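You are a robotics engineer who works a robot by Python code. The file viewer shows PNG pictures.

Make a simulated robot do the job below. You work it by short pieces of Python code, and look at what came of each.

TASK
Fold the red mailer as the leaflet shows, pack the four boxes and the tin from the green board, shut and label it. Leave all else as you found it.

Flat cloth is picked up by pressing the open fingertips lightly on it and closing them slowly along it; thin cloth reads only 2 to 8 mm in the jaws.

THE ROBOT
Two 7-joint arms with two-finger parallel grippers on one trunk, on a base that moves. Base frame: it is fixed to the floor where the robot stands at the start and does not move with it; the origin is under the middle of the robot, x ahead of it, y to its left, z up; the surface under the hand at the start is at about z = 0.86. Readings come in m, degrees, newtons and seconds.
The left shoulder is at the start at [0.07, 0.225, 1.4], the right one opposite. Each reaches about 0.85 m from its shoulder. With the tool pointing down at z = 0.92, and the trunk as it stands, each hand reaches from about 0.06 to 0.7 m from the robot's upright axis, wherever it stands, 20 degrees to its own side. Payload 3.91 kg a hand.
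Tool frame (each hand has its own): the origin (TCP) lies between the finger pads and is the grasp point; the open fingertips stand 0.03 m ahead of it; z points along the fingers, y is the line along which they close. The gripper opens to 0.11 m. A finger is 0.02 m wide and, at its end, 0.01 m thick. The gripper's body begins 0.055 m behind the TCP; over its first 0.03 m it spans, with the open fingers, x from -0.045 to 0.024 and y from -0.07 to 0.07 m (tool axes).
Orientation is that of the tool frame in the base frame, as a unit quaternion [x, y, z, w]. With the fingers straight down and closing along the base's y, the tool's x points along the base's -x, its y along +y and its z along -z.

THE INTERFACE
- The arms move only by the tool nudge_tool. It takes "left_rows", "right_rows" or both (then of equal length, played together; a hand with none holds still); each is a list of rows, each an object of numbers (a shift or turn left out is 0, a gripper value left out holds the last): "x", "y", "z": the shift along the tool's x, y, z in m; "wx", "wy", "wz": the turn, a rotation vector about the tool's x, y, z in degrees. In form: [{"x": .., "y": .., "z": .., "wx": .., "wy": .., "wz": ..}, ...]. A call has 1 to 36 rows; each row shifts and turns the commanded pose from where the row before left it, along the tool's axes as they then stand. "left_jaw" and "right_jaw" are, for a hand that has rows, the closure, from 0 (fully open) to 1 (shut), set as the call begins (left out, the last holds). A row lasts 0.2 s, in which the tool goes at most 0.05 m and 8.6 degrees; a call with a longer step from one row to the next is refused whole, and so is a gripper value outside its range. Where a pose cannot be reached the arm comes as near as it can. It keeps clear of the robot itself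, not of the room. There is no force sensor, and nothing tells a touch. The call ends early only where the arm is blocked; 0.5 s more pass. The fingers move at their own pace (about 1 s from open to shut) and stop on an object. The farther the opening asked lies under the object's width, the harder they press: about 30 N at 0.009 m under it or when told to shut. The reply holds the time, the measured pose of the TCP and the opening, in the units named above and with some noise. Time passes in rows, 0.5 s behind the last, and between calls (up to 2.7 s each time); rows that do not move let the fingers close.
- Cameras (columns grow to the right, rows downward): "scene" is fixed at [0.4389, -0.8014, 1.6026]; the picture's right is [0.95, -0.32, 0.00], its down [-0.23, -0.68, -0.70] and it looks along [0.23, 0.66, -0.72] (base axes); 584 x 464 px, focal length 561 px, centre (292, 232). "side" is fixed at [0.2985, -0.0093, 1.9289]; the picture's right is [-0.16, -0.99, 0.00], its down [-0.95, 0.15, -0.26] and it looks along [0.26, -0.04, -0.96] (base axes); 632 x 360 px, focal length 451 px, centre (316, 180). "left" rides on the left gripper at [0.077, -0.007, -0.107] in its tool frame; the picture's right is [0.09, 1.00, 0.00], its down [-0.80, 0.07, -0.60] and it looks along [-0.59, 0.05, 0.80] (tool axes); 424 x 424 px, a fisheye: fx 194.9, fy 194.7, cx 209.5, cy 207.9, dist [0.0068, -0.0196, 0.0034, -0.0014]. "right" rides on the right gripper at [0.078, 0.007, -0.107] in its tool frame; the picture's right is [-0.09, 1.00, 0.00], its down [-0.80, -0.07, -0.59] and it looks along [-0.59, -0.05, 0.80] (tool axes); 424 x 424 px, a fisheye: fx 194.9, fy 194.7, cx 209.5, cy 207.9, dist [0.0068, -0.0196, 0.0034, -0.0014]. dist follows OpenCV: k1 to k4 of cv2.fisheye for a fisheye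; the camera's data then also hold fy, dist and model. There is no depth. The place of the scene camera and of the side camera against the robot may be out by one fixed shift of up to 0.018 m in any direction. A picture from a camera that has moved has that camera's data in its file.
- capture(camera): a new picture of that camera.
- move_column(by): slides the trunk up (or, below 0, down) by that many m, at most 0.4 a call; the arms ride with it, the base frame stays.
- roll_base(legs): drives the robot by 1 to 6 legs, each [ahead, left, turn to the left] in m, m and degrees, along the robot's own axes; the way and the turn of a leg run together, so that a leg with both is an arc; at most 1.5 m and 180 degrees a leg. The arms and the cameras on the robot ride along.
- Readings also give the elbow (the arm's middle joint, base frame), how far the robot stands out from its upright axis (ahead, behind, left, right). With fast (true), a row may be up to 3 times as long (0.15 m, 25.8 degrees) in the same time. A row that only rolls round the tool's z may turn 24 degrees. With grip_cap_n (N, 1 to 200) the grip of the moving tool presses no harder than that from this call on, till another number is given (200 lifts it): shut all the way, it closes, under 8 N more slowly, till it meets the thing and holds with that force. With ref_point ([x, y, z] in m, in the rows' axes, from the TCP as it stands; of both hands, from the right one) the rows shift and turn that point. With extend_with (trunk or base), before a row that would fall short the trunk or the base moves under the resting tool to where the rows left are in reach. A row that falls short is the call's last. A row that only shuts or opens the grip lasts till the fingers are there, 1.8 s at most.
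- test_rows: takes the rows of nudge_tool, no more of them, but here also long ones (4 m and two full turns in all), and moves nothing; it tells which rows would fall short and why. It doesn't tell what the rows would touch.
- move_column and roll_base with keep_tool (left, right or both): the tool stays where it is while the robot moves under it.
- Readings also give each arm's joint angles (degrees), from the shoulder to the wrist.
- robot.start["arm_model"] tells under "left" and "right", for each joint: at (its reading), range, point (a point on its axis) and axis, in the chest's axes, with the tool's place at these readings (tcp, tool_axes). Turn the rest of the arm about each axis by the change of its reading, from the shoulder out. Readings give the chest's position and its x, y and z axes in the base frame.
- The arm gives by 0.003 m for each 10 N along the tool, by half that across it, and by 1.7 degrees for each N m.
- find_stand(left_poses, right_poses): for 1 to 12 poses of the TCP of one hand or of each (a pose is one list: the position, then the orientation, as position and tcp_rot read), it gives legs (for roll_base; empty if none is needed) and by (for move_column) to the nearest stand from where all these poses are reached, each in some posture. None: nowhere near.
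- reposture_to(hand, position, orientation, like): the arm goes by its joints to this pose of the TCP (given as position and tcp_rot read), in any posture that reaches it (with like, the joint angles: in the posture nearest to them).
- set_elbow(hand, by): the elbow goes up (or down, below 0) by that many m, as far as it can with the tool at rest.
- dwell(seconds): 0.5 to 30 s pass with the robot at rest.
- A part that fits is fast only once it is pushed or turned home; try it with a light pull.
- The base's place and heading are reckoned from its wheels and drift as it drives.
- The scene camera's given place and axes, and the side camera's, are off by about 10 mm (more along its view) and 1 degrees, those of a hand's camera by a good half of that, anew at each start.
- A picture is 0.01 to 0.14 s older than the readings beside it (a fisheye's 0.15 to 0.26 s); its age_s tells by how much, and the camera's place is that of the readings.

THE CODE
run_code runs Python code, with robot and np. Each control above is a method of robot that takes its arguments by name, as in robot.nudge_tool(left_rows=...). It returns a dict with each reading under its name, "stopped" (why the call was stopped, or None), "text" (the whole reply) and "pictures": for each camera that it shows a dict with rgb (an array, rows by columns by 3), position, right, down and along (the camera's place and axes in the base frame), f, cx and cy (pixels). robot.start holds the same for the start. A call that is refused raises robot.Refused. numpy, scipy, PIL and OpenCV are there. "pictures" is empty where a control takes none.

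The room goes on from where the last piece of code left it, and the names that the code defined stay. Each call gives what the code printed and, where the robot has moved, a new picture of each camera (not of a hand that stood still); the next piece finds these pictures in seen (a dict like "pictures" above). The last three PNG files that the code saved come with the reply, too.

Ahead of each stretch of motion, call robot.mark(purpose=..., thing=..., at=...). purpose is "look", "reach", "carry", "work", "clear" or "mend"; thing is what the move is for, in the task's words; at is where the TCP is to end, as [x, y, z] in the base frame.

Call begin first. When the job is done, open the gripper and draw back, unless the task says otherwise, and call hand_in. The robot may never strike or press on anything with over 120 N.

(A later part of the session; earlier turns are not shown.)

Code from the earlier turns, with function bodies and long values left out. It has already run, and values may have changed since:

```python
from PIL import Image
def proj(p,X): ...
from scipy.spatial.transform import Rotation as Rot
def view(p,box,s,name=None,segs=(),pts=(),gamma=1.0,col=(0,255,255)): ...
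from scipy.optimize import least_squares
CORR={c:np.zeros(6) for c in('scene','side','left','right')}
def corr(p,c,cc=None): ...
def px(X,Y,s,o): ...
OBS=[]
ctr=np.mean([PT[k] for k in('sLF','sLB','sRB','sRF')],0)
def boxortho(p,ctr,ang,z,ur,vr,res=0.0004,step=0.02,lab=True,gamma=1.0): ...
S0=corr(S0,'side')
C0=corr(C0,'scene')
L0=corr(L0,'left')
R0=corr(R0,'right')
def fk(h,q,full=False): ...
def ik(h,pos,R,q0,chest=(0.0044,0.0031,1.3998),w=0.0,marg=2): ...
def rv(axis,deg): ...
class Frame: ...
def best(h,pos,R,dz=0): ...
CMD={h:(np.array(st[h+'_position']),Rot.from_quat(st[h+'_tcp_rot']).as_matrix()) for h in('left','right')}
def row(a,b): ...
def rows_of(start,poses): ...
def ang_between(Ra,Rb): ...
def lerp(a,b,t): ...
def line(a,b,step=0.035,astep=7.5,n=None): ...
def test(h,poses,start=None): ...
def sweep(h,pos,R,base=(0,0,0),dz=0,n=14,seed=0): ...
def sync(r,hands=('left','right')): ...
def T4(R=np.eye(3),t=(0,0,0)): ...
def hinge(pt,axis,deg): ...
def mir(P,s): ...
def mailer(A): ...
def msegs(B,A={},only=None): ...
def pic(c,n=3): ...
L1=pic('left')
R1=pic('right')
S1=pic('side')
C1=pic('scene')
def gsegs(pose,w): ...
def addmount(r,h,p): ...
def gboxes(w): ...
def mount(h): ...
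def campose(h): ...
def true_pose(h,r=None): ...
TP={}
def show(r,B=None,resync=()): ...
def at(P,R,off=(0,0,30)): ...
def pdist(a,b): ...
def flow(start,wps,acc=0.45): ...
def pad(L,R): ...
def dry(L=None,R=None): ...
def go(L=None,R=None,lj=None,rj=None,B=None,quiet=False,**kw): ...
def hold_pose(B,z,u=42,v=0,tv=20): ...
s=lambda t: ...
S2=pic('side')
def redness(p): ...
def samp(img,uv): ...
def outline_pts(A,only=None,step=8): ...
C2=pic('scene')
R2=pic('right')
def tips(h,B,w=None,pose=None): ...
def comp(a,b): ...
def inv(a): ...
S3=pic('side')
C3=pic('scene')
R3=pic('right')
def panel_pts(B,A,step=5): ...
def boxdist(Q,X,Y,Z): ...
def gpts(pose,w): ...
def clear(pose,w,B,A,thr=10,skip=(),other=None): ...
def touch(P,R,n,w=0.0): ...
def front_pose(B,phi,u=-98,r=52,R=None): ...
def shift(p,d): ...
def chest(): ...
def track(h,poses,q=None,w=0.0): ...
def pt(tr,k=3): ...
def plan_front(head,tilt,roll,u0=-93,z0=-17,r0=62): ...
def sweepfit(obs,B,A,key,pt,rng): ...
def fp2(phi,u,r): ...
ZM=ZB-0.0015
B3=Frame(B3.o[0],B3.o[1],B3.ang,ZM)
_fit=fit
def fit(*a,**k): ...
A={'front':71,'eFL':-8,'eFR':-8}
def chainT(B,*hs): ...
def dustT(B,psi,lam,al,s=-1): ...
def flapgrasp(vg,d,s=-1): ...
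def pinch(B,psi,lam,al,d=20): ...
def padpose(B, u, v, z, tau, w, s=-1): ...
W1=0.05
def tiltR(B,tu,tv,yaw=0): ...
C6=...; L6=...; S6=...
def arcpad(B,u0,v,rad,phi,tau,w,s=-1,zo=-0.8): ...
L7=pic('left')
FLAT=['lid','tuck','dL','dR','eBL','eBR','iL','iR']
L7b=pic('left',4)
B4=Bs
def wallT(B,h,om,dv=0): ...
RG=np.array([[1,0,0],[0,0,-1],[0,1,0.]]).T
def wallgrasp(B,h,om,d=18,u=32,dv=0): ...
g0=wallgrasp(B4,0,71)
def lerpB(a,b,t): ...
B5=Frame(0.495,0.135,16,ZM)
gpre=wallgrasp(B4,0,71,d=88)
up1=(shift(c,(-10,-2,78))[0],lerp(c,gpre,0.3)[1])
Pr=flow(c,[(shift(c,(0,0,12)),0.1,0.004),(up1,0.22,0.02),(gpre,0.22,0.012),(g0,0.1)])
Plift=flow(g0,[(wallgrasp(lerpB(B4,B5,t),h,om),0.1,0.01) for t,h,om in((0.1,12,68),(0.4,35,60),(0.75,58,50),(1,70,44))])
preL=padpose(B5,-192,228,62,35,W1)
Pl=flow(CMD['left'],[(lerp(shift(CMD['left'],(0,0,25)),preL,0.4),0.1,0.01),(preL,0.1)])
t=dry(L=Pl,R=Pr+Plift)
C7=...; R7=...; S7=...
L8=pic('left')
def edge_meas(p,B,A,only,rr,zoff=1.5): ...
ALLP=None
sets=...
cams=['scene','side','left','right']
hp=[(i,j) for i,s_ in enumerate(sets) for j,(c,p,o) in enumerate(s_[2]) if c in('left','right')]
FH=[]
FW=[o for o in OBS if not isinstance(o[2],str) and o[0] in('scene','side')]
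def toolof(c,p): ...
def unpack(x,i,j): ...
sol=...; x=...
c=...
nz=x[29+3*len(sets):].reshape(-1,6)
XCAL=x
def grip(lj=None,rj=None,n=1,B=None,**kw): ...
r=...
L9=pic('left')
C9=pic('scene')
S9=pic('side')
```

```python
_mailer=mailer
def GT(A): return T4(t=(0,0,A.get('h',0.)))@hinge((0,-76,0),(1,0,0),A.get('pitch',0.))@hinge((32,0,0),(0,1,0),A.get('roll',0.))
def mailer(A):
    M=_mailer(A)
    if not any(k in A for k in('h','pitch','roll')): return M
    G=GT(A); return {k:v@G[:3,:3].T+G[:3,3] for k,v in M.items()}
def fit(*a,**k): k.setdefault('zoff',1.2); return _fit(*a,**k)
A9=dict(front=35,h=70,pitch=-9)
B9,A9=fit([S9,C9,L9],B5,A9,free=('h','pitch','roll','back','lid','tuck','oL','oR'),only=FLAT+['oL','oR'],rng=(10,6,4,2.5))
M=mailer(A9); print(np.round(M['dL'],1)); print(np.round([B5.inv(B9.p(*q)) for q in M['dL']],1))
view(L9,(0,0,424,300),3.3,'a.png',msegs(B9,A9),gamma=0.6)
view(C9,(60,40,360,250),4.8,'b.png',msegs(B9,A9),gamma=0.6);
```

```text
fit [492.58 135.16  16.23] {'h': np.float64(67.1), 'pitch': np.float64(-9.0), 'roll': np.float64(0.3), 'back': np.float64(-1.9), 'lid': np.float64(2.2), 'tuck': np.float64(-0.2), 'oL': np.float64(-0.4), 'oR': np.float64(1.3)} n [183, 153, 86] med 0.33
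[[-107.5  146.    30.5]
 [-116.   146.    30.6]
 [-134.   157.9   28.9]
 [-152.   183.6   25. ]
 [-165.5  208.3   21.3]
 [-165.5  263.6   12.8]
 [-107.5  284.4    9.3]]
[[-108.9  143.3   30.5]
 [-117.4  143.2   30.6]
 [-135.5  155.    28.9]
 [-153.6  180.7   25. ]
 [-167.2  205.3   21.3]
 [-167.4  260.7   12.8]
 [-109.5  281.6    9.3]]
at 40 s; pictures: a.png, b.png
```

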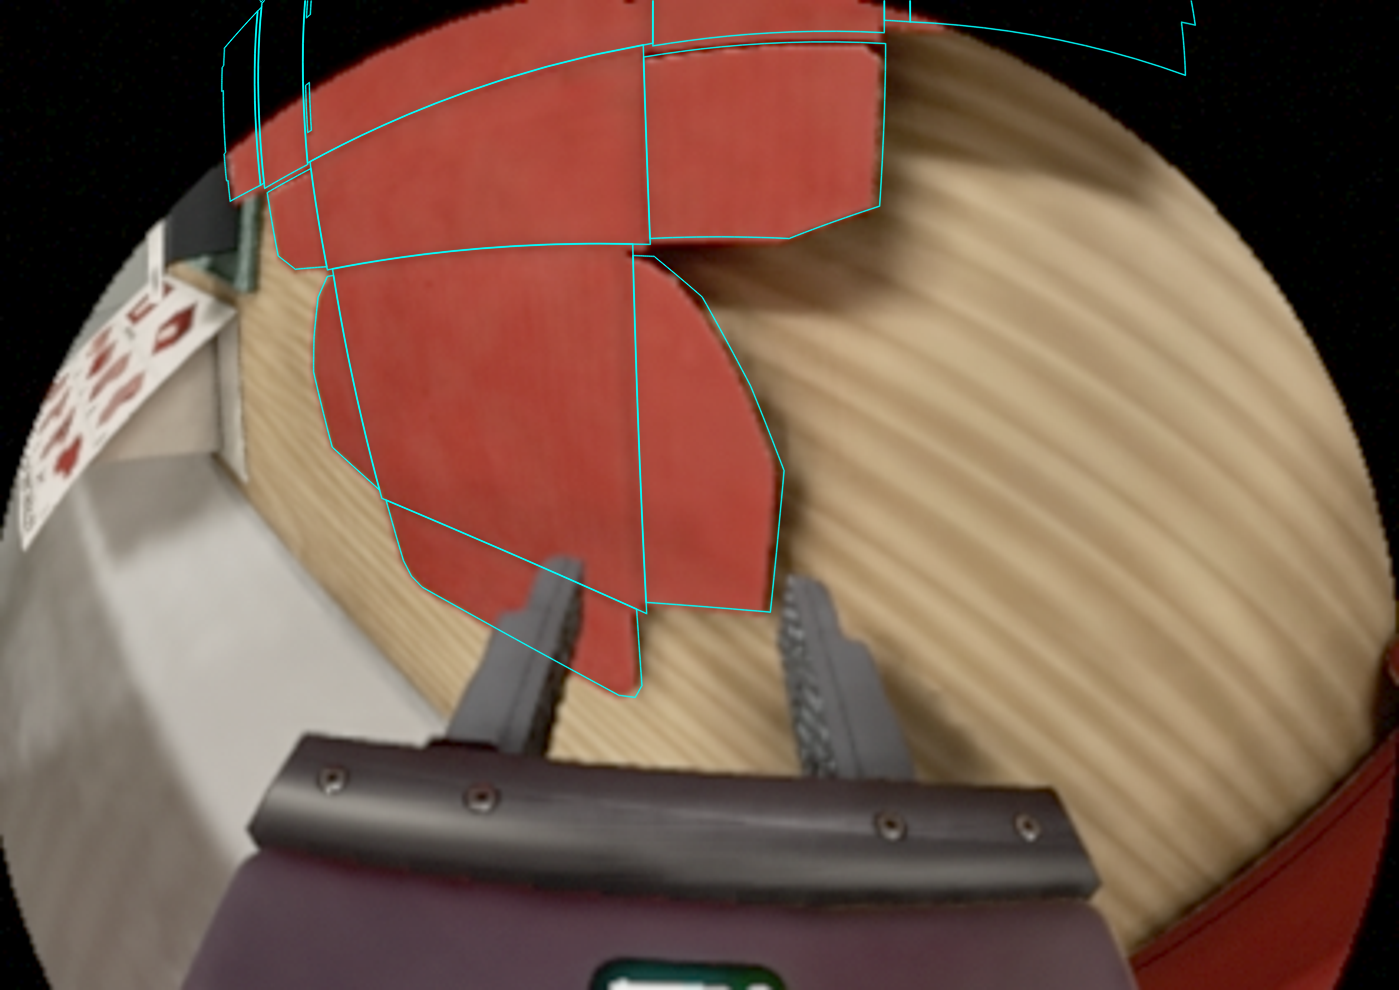

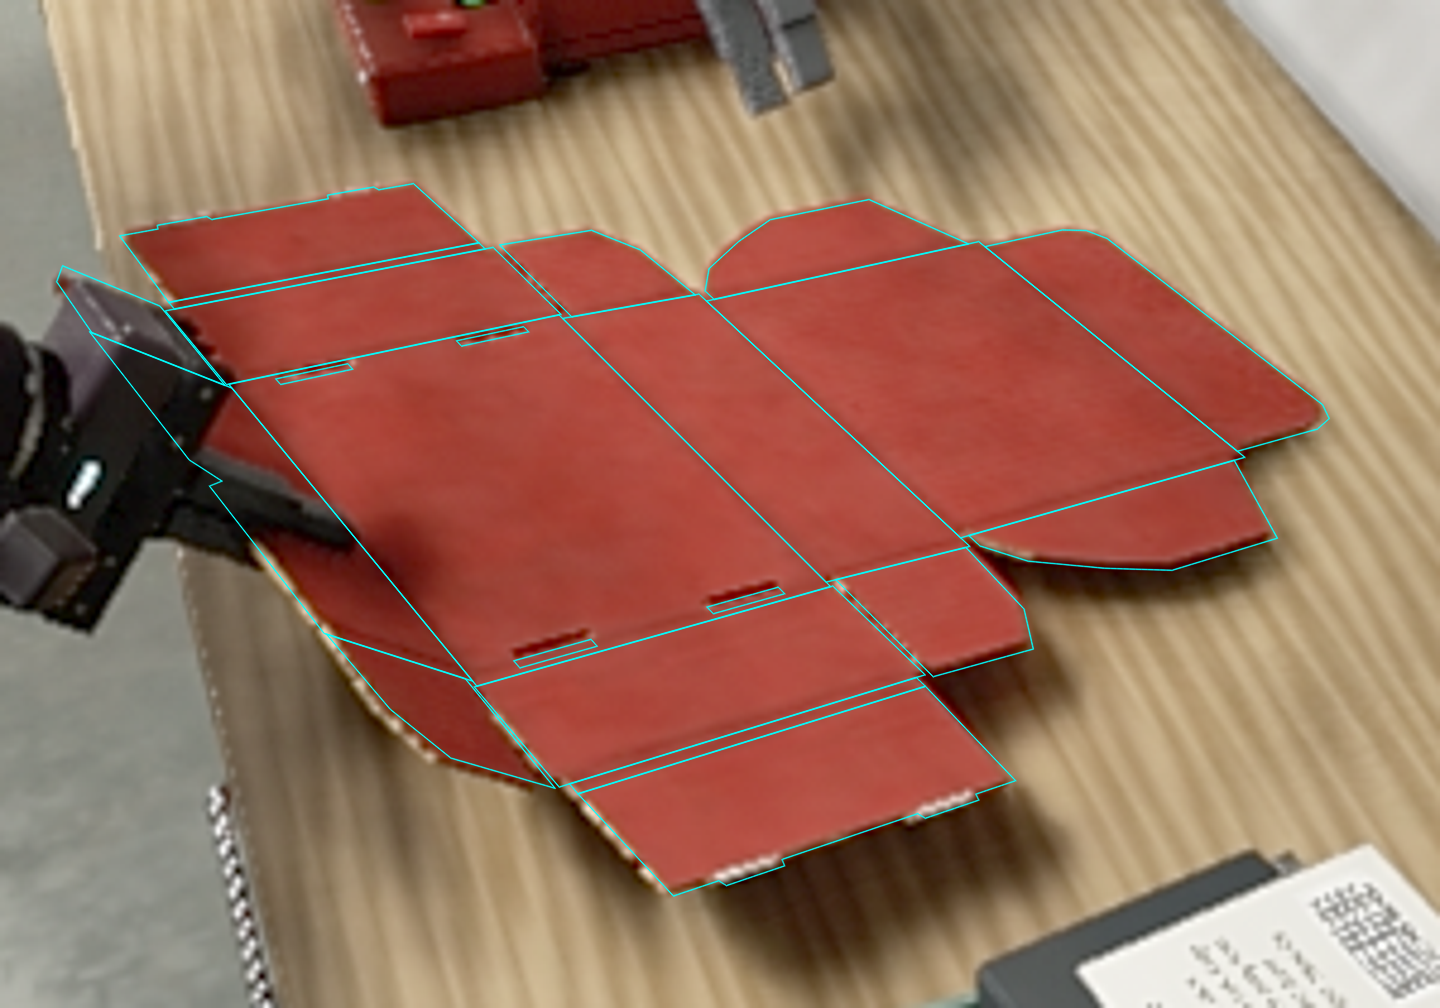

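```python
B9=Frame(0.4928,0.135,16.2,ZM)
def dustT(B,A,s=-1): return chainT(B,GT(A),hinge((0,76,0),(1,0,0),A.get('back',0)),hinge((0,145,0),(1,0,0),A.get('lid',0)),hinge((s*107.5,0,0),(0,-s,0),A.get('dL' if s<0 else 'dR',0)))
VG=231
Ag=dict(front=38,h=69,pitch=-6,dL=40)
gL=comp(dustT(B9,Ag),flapgrasp(VG,19))
Pl=flow(CMD['left'],[(padpose(B9,-184,227,12,42,W1),0.1,0.004),(padpose(B9,-176,227,7.5,42,W1),0.05,0.003),(padpose(B9,-159,227,7.5,42,W1),0.05,0.004),(gL,0.06)])
A9['front']=35
for p in Pl: print(np.round(tips('left',B9,W1,p)[4],1),clear(p,W1,B9,A9),np.round(p[0]-p[1][:,2]*0.19,3))
t=dry(L=Pl); print(t)
if t.startswith('every'):
    robot.mark(purpose='reach',thing='red mailer, lid flap',at=Pl[-1][0].tolist())
    r=go(L=Pl,B=B9)
    L9=pic('left');C9=pic('scene');S9=pic('side')
    view(L9,(0,0,424,300),3.3,'a.png',msegs(B9,dict(Ag,dL=5,pitch=-4)),gamma=0.6)
    view(C9,(140,10,340,170),6,'b.png',[],gamma=0.6);
```

```text
[-188.5  239.6   46.3] {} [0.629 0.489 1.098]
[-185.9  238.1   26.6] {} [0.626 0.494 1.072]
[-181.1  237.    10.4] {'tip/table': 4.7} [0.624 0.496 1.052]
[-171.9  237.     7.5] {'tip/table': 1.8} [0.627 0.487 1.049]
[-162.   237.     7.5] {'tip/dL': 3.8, 'tip/table': 1.8} [0.63  0.477 1.049]
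[-155.3  237.3   11.2] {'tip/dL': -3.2, 'fing/dL': 9.0, 'tip/table': 5.3} [0.634 0.476 1.049]
[-150.9  237.6   15.7] {'tip/dL': -3.8, 'fing/dL': 9.3, 'tip/table': 9.6} [0.637 0.478 1.05 ]
[-146.5  237.9   20.2] {'tip/dL': -1.9, 'fing/dL': 9.3} [0.641 0.48  1.05 ]
[-142.1  238.2   24.8] {'tip/dL': 1.0} [0.644 0.481 1.051]
[-138.1  238.5   29. ] {'tip/dL': 4.8} [0.647 0.483 1.051]
every row is in reach
left pos [0.6769 0.339  0.9291] ('box', [-144.5, 233.7, 68.1]) err [ 0.5  1.1 -0.1] rot [-0.2 -0.  -0.1] w 0.0504 q [68.1, 19.0, -73.4, 14.8, -70.0, 36.8, 99.9]
right pos [0.398  0.0712 0.9641] ('box', [34.8, -108.8, 103.1]) err [ 2.6 -0.3 -0.2] rot [-0.   0.1 -0.7] w 0.0022 q [33.0, 51.3, -99.3, 133.4, 49.6, -63.2, -55.0]
t 42.6 chest [0.0362, 0.1513, 1.32] base [0.0292, 0.1535, -0.1]
at 43 s; pictures: scene, left, side, a.png, b.png
```

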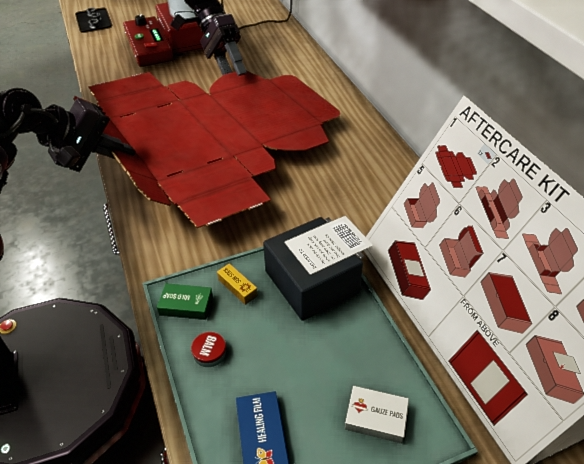

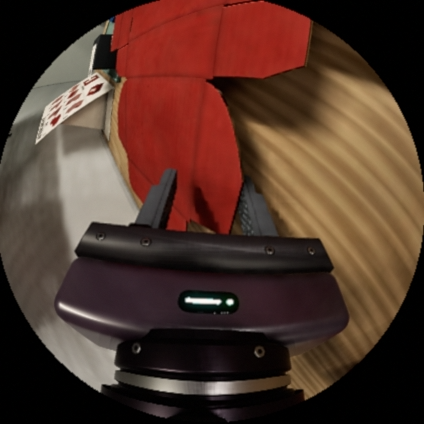

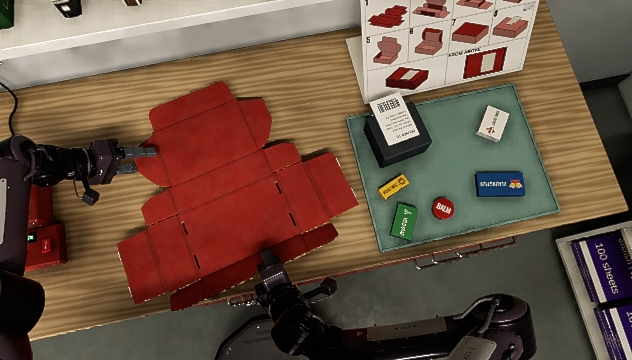

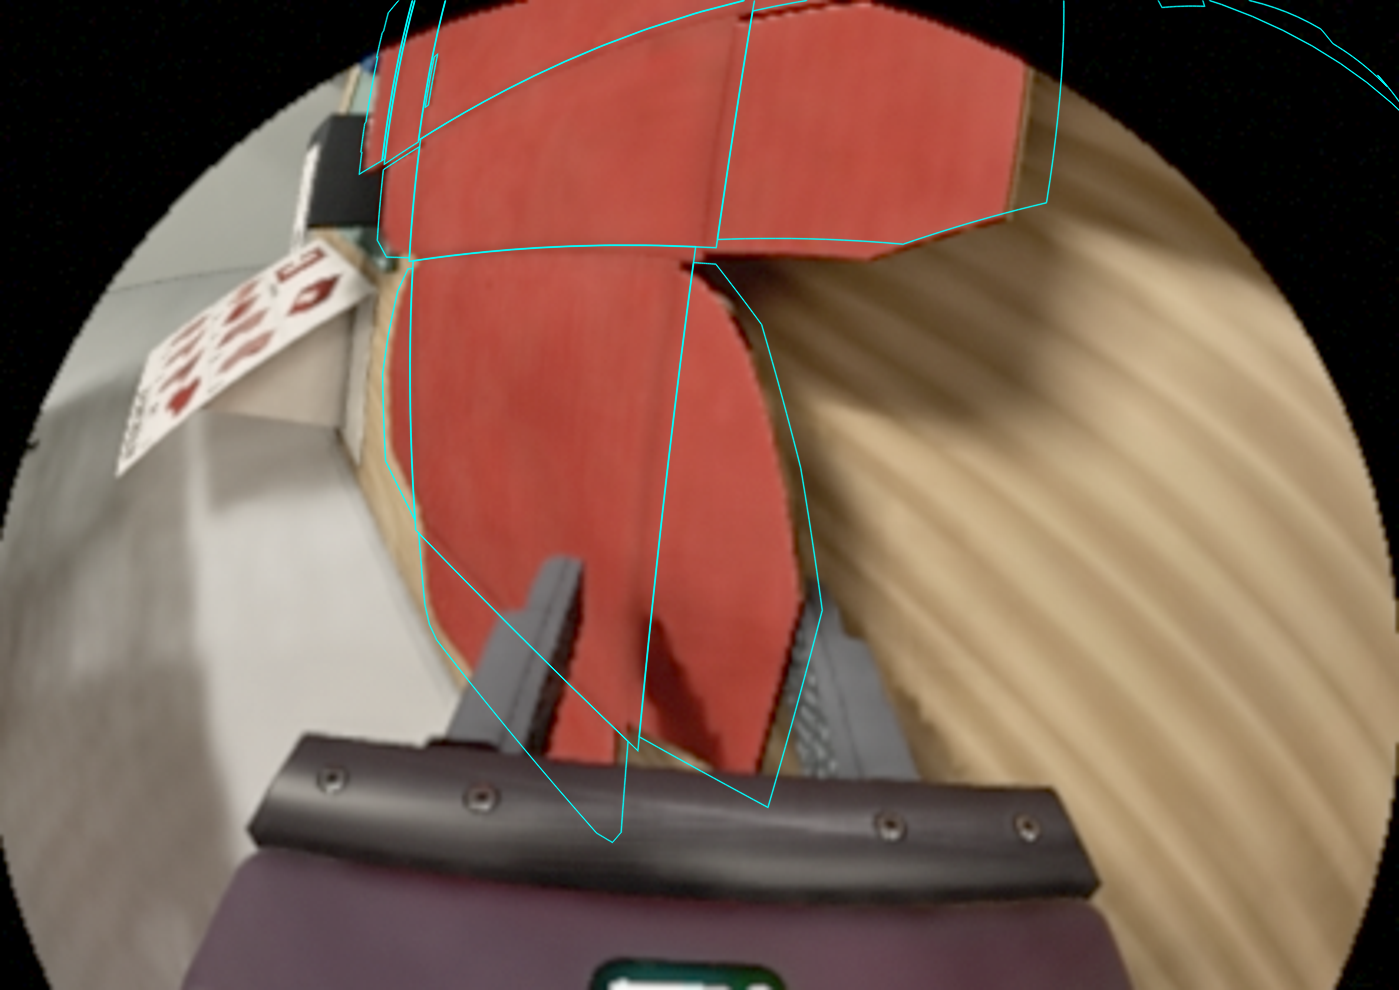

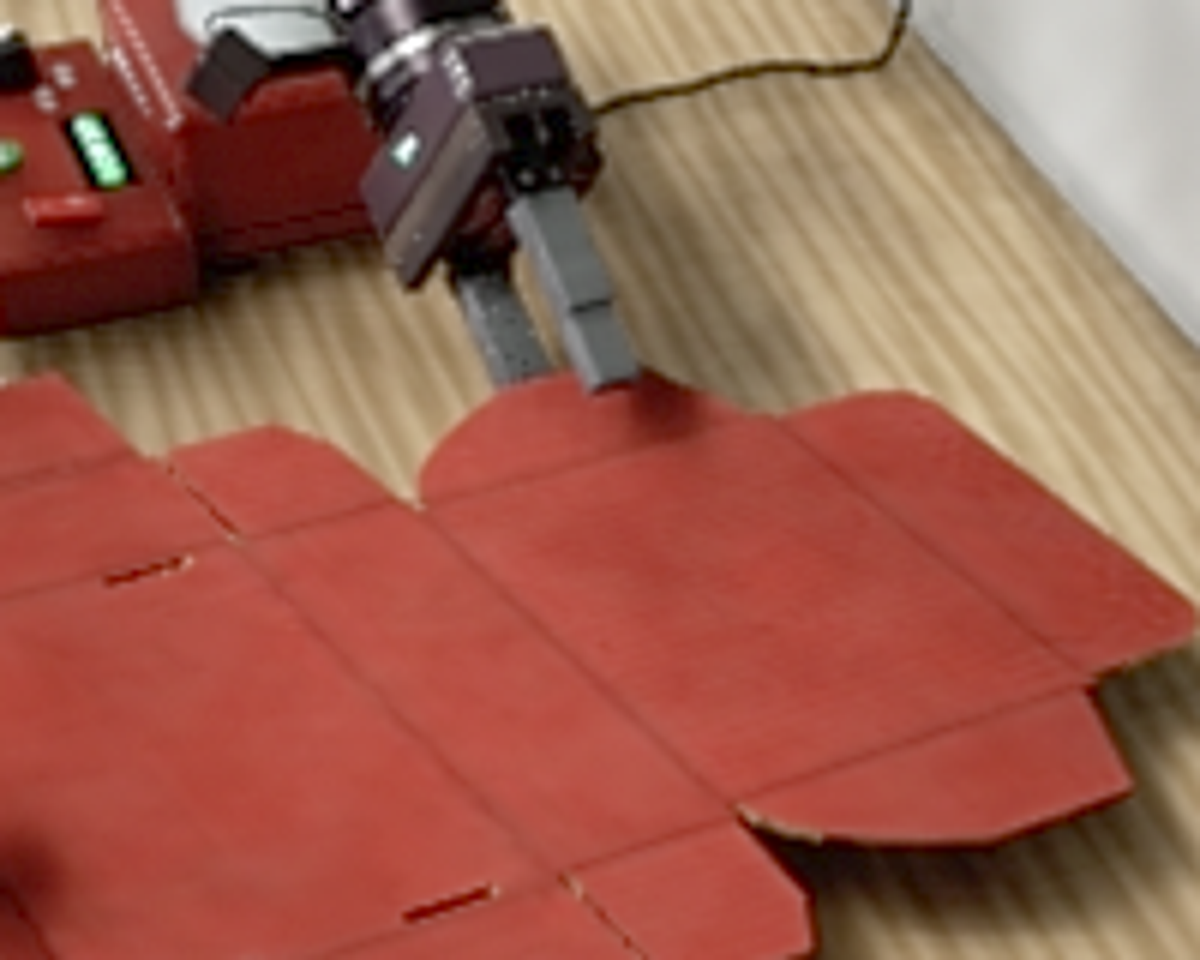

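```python
robot.mark(purpose='reach',thing='red mailer, lid flap',at=CMD['left'][0].tolist())
r=grip(lj=1.0,B=B9)
L9=pic('left');C9=pic('scene');S9=pic('side')
B10,A10=fit([S9,C9,L9],B9,Ag,free=('h','pitch','roll','back','lid','tuck','dL'),only=FLAT+['oL','oR'],rng=(10,6,4,2.5))
def rel(Tp,pose):
    g=comp(inv(Tp),pose); return g
g=rel(dustT(B10,A10),TP['left']); g0_=flapgrasp(VG,19)
print('grasp L',np.round(g[0]*1000,1),np.round(g0_[0]*1000,1),np.round(np.degrees(Rot.from_matrix(g[1]@g0_[1].T).as_rotvec()),1))
g=rel(chainT(B10,GT(A10),hinge((0,-76,0),(-1,0,0),44+A10['pitch'])),TP['right']); print('grasp R',np.round(g[0]*1000,1),np.round(np.degrees(Rot.from_matrix(g[1]@RG.T).as_rotvec()),1))
view(L9,(0,0,424,300),3.3,'a.png',msegs(B10,A10),gamma=0.6)
view(C9,(60,20,360,250),4.8,'b.png',msegs(B10,A10),gamma=0.6);
```

```text
left pos [0.6779 0.3376 0.9285] ('box', [-143.0, 234.2, 67.5]) err [ 2.1  1.6 -0.7] rot [-0.5 -0.1 -0.2] w 0.0021 q [68.3, 19.0, -75.2, 15.0, -69.3, 38.4, 101.1]
right pos [0.3976 0.0713 0.9637] ('box', [34.6, -109.2, 102.7]) err [ 2.4 -0.7 -0.7] rot [ 0.2  0.  -0.3] w 0.0022 q [33.0, 51.5, -99.3, 133.3, 49.3, -62.7, -55.0]
t 44.0 chest [0.0361, 0.1511, 1.32] base [0.0292, 0.1534, -0.1]
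fit [495.89 132.57  15.34] {'h': np.float64(67.2), 'pitch': np.float64(-7.0), 'roll': np.float64(0.8), 'back': np.float64(0.6), 'lid': np.float64(-1.4), 'tuck': np.float64(-1.4), 'dL': np.float64(36.1)} n [178, 142, 84] med 0.37
grasp L [-163.   226.9    3.8] [-156.5  231.     0. ] [0.7 3.  1.3]
grasp R [  32.7 -125.9    1.2] [ 0.2 -0.9 -0.2]
at 44 s; pictures: scene, left, side, a.png, b.png
```

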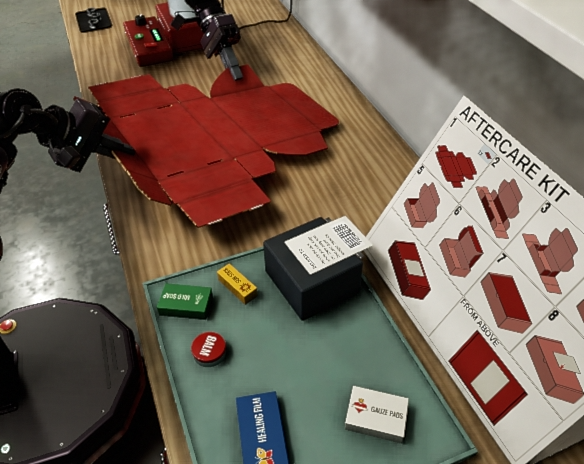

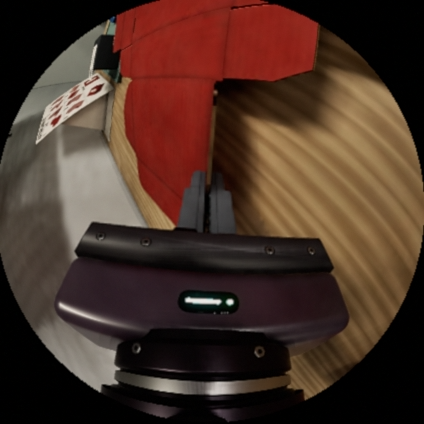

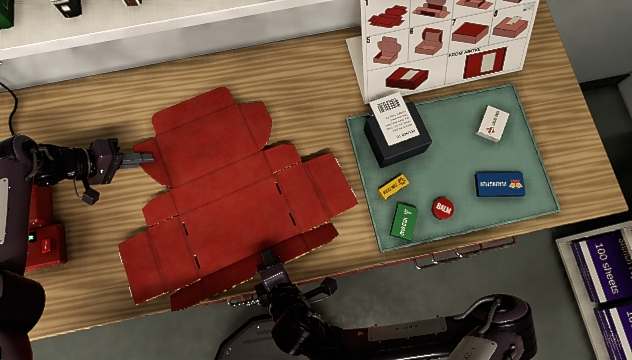

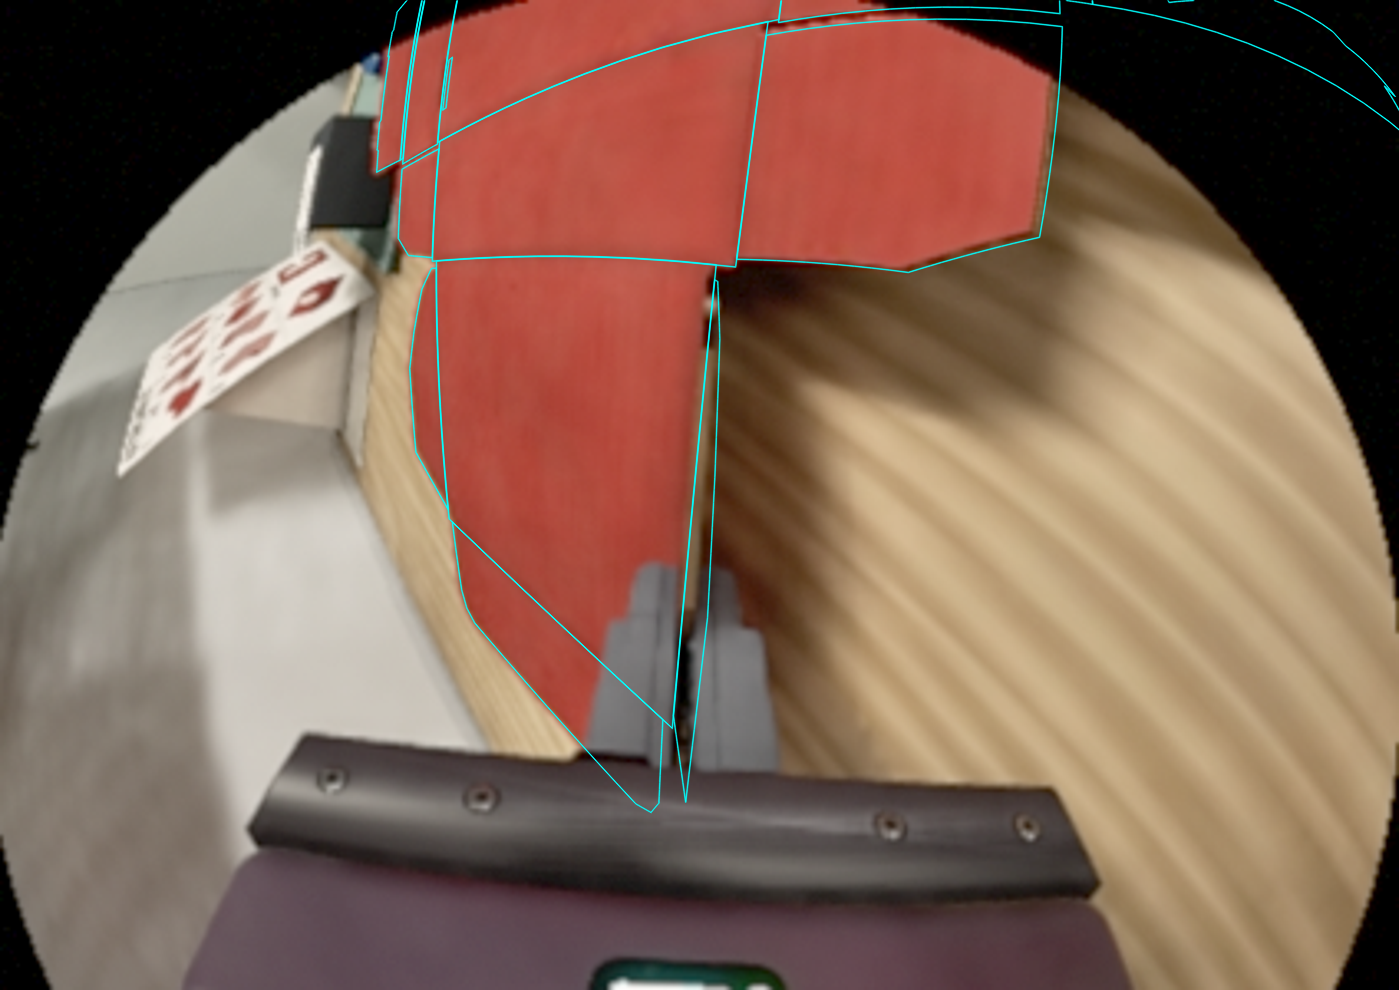

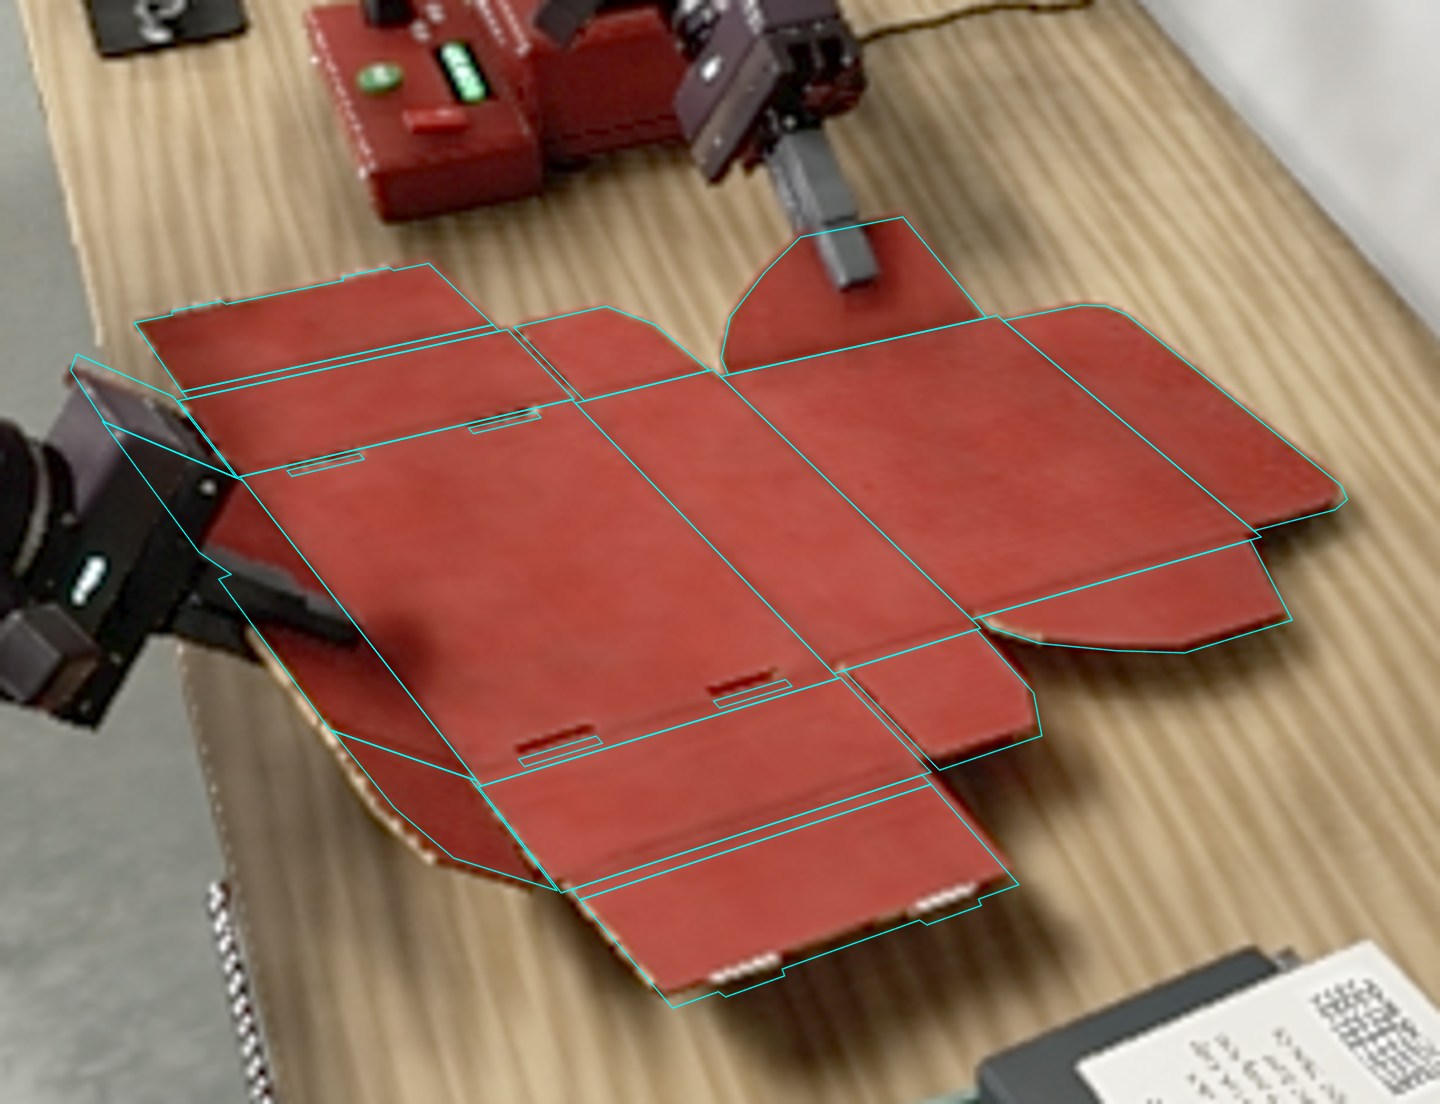

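```python
def frontT(B,A): return chainT(B,GT(A),hinge((0,-76,0),(-1,0,0),A['front']))
def f(x):
    B=Frame(x[0]/1000,x[1]/1000,x[2],ZM); A_=dict(h=x[3],pitch=x[4],dL=x[5],front=x[6])
    gl=rel(dustT(B,A_),TP['left']); gr=rel(frontT(B,A_),TP['right'])
    wl=np.degrees(Rot.from_matrix(gl[1]@g0_[1].T).as_rotvec()); wr=np.degrees(Rot.from_matrix(gr[1]@RG.T).as_rotvec())
    return np.r_[gl[0][2]*1000,wl[:2],gr[0][2]*1000,(gr[0][1]*1000+124)/1.5,wr[0],(x[0]-495.9)/1.5,(x[1]-132.6)/1.5,(x[2]-15.35)/0.2]
xs=least_squares(f,[495.9,132.6,15.35,69,-6.5,39,38]).x; print(np.round(xs,1),np.round(f(xs),1))
B10=Frame(xs[0]/1000,xs[1]/1000,xs[2],ZM); A10=dict(h=xs[3],pitch=xs[4],dL=xs[5],front=xs[6],back=0.,lid=0.)
GL=rel(dustT(B10,A10),CMD['left']); GR=rel(frontT(B10,A10),CMD['right']); print(np.round(GL[0]*1000,1),np.round(GR[0]*1000,1))
B11=Frame(0.50,0.15,6,ZM)
from scipy.interpolate import PchipInterpolator
def states(keys,dur):
    # keys: list of (time, frame, angles); smooth interpolation
    ks=sorted(set().union(*[k[2] for k in keys])); T=[k[0] for k in keys]
    V=[[k[1].o[0],k[1].o[1],k[1].ang]+[k[2].get(n,0.) for n in ks] for k in keys]; I=PchipInterpolator(T,V)
    n=int(round(dur/0.2)); out=[]
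    for i in range(1,n+1):
        t=i/n; e=0.15; tt=(t*t/(2*e) if t<e else t-e/2 if t<1-e else 1-e-(1-t)**2/(2*e))/(1-e)
        v=I(T[0]+tt*(T[-1]-T[0])); out.append((Frame(v[0],v[1],v[2],ZM),dict(zip(ks,v[3:]))))
    return out
K=[(0,B10,A10),(1,lerpB(B10,B11,0.45),dict(h=35,pitch=-6,dL=39,front=52,back=20,lid=4)),(2,B11,dict(h=1.0,pitch=0,dL=36,front=78,back=42,lid=6)),(3,B11,dict(h=-0.8,pitch=0,dL=30,front=84,back=75,lid=-4)),(4,B11,dict(h=-0.8,pitch=0,dL=22,front=84,back=110,lid=-24)),(5,B11,dict(h=-0.8,pitch=0,dL=14,front=84,back=141,lid=-45))]
ST=states(K,4.6)
Pl=[comp(dustT(*s_),GL) for s_ in ST]; Pr=[comp(frontT(*s_),GR) for s_ in ST]
def maxstep(h,P):
    rs=rows_of(CMD[h],P); return round(max(np.linalg.norm([r_['x'],r_['y'],r_['z']]) for r_ in rs),3),round(max(np.linalg.norm([r_['wx'],r_['wy'],r_['wz']]) for r_ in rs),1)
print(maxstep('left',Pl),maxstep('right',Pr),dry(L=Pl,R=Pr))
for i in list(range(3,len(ST),4))+[-1]:
    print(i,clear(Pl[i],0.003,*ST[i],thr=20,skip=[('tip','dL'),('fing','dL')],other=(Pr[i],0.003)),clear(Pr[i],0.003,*ST[i],thr=20,skip=[('tip','front'),('fing','front')]))
pt(track('left',Pl),4);pt(track('right',Pr),4)
```

```text
[495.7 132.5  15.3  69.4  -6.9  39.9  36.8] [ 0.  -0.  -0.  -0.1 -0.1 -0.1 -0.1 -0.  -0. ]
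[-164.2  226.2   -0.9] [  30.7 -124.1    0.9]
(np.float64(0.018), np.float64(8.5)) (np.float64(0.012), np.float64(6.1)) every row is in reach
3 {} {'tip/base': 18.1}
7 {} {'tip/base': 18.1}
11 {} {'tip/base': 18.1, 'tip/table': 16.6}
15 {} {'tip/base': 18.1, 'tip/table': 16.5}
19 {'cam/table': 19.5} {'tip/base': 18.1, 'tip/table': 16.5}
-1 {'cam/iL': 10.0, 'cam/table': 8.2} {'tip/base': 18.1, 'tip/table': 16.5}
   [68, 19, -76, 15, -68, 39, 101] 0.0 0.0
   [50, 35, -48, 54, -59, 14, 95] 0.0 0.0
   [33, 46, -42, 79, -37, 15, 79] 0.0 0.0
   [15, 55, -37, 95, -17, 24, 63] 0.0 0.0
   [7, 59, -39, 98, -7, 38, 48] 0.0 0.0
   [9, 60, -45, 94, -7, 49, 35] 0.0 0.0
   [9, 59, -46, 93, -8, 51, 34] 0.0 0.0
   [32, 51, -96, 133, 44, -64, -52] 0.0 0.0
   [7, 41, -62, 128, 15, -74, -47] 0.0 0.0
   [-2, 12, -40, 114, 8, -93, -63] 0.0 0.0
   [-1, 5, -35, 109, 8, -100, -68] 0.0 0.0
   [-1, 5, -35, 109, 8, -100, -68] 0.0 0.0
   [-1, 5, -35, 109, 8, -100, -68] 0.0 0.0
   [-1, 5, -35, 109, 8, -100, -68] 0.0 0.0
at 44 s; pictures: scene, side
```

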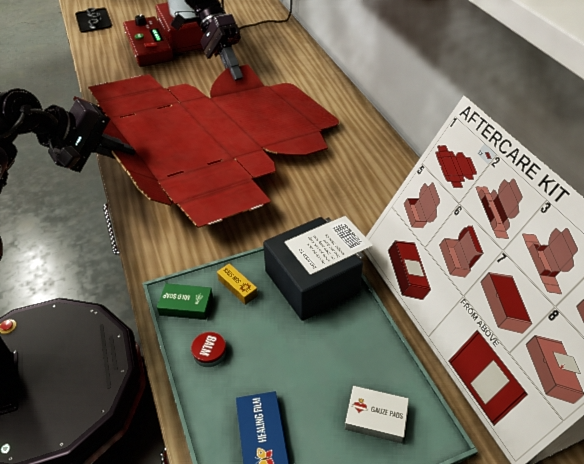

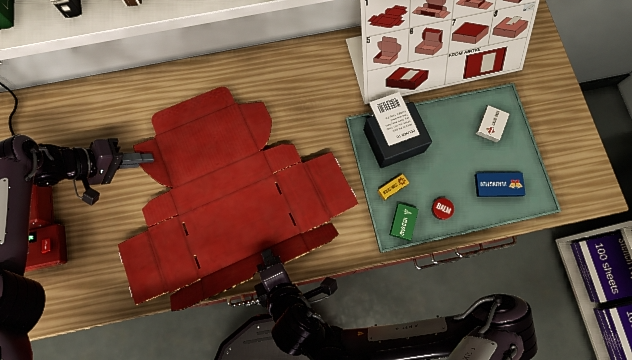

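```python
K1=K[:4]+[(3.45,B11,dict(h=-0.8,pitch=0,dL=26,front=84,back=91,lid=-12))]
ST=states(K1,3.6)
Pl=[comp(dustT(*s_),GL) for s_ in ST]; Pr=[comp(frontT(*s_),GR) for s_ in ST]
print(maxstep('left',Pl),maxstep('right',Pr))
robot.mark(purpose='work',thing='red mailer, back wall',at=Pl[-1][0].tolist())
r=go(L=Pl,R=Pr,B=B11)
def look(B,A,hands=('left',),cb=(60,0,360,250),sb=(90,90,380,330),only=None,g=0.6):
    global Sx,Cx,Hx
    Sx=pic('side');Cx=pic('scene');Hx={h:pic(h) for h in hands}
    draw(B,A,cb,sb,only,g)
def draw(B,A,cb=(60,0,360,250),sb=(90,90,380,330),only=None,g=0.6):
    sg=msegs(B,A,only) if A is not None else []
    view(Cx,cb,1300/(cb[2]-cb[0]),'a.png',sg,gamma=g); view(Sx,sb,1300/(sb[2]-sb[0]),'b.png',sg,gamma=g)
    if Hx:
        s_=3.2 if len(Hx)==1 else 2.3
        Image.fromarray(np.hstack([view(p,(0,0,424,310),s_,None,sg,gamma=g-0.05) for p in Hx.values()])).save('c.png')
look(B11,ST[-1][1],('left','right'))
```

```text
(np.float64(0.015), np.float64(7.4)) (np.float64(0.011), np.float64(5.5))
left pos [0.5508 0.317  1.0192] ('box', [-160.8, 67.9, 158.2]) err [-1.9  1.2  5.7] rot [ 1.3 -0.4  1.2] w 0.0022 q [5.4, 55.2, -30.8, 98.6, -13.6, 30.7, 50.7]
right pos [0.4188 0.1087 0.9091] ('box', [32.6, -85.1, 48.1]) err [ 1.9 -4.9  0.9] rot [-0.2  0.3  0.3] w 0.0022 q [-4.2, 2.4, -29.3, 110.8, -8.0, -100.6, -59.8]
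t 48.1 chest [0.0345, 0.1529, 1.3194] base [0.0292, 0.1535, -0.1]
at 48 s; pictures: scene, right, left, side, a.png, b.png, c.png
```

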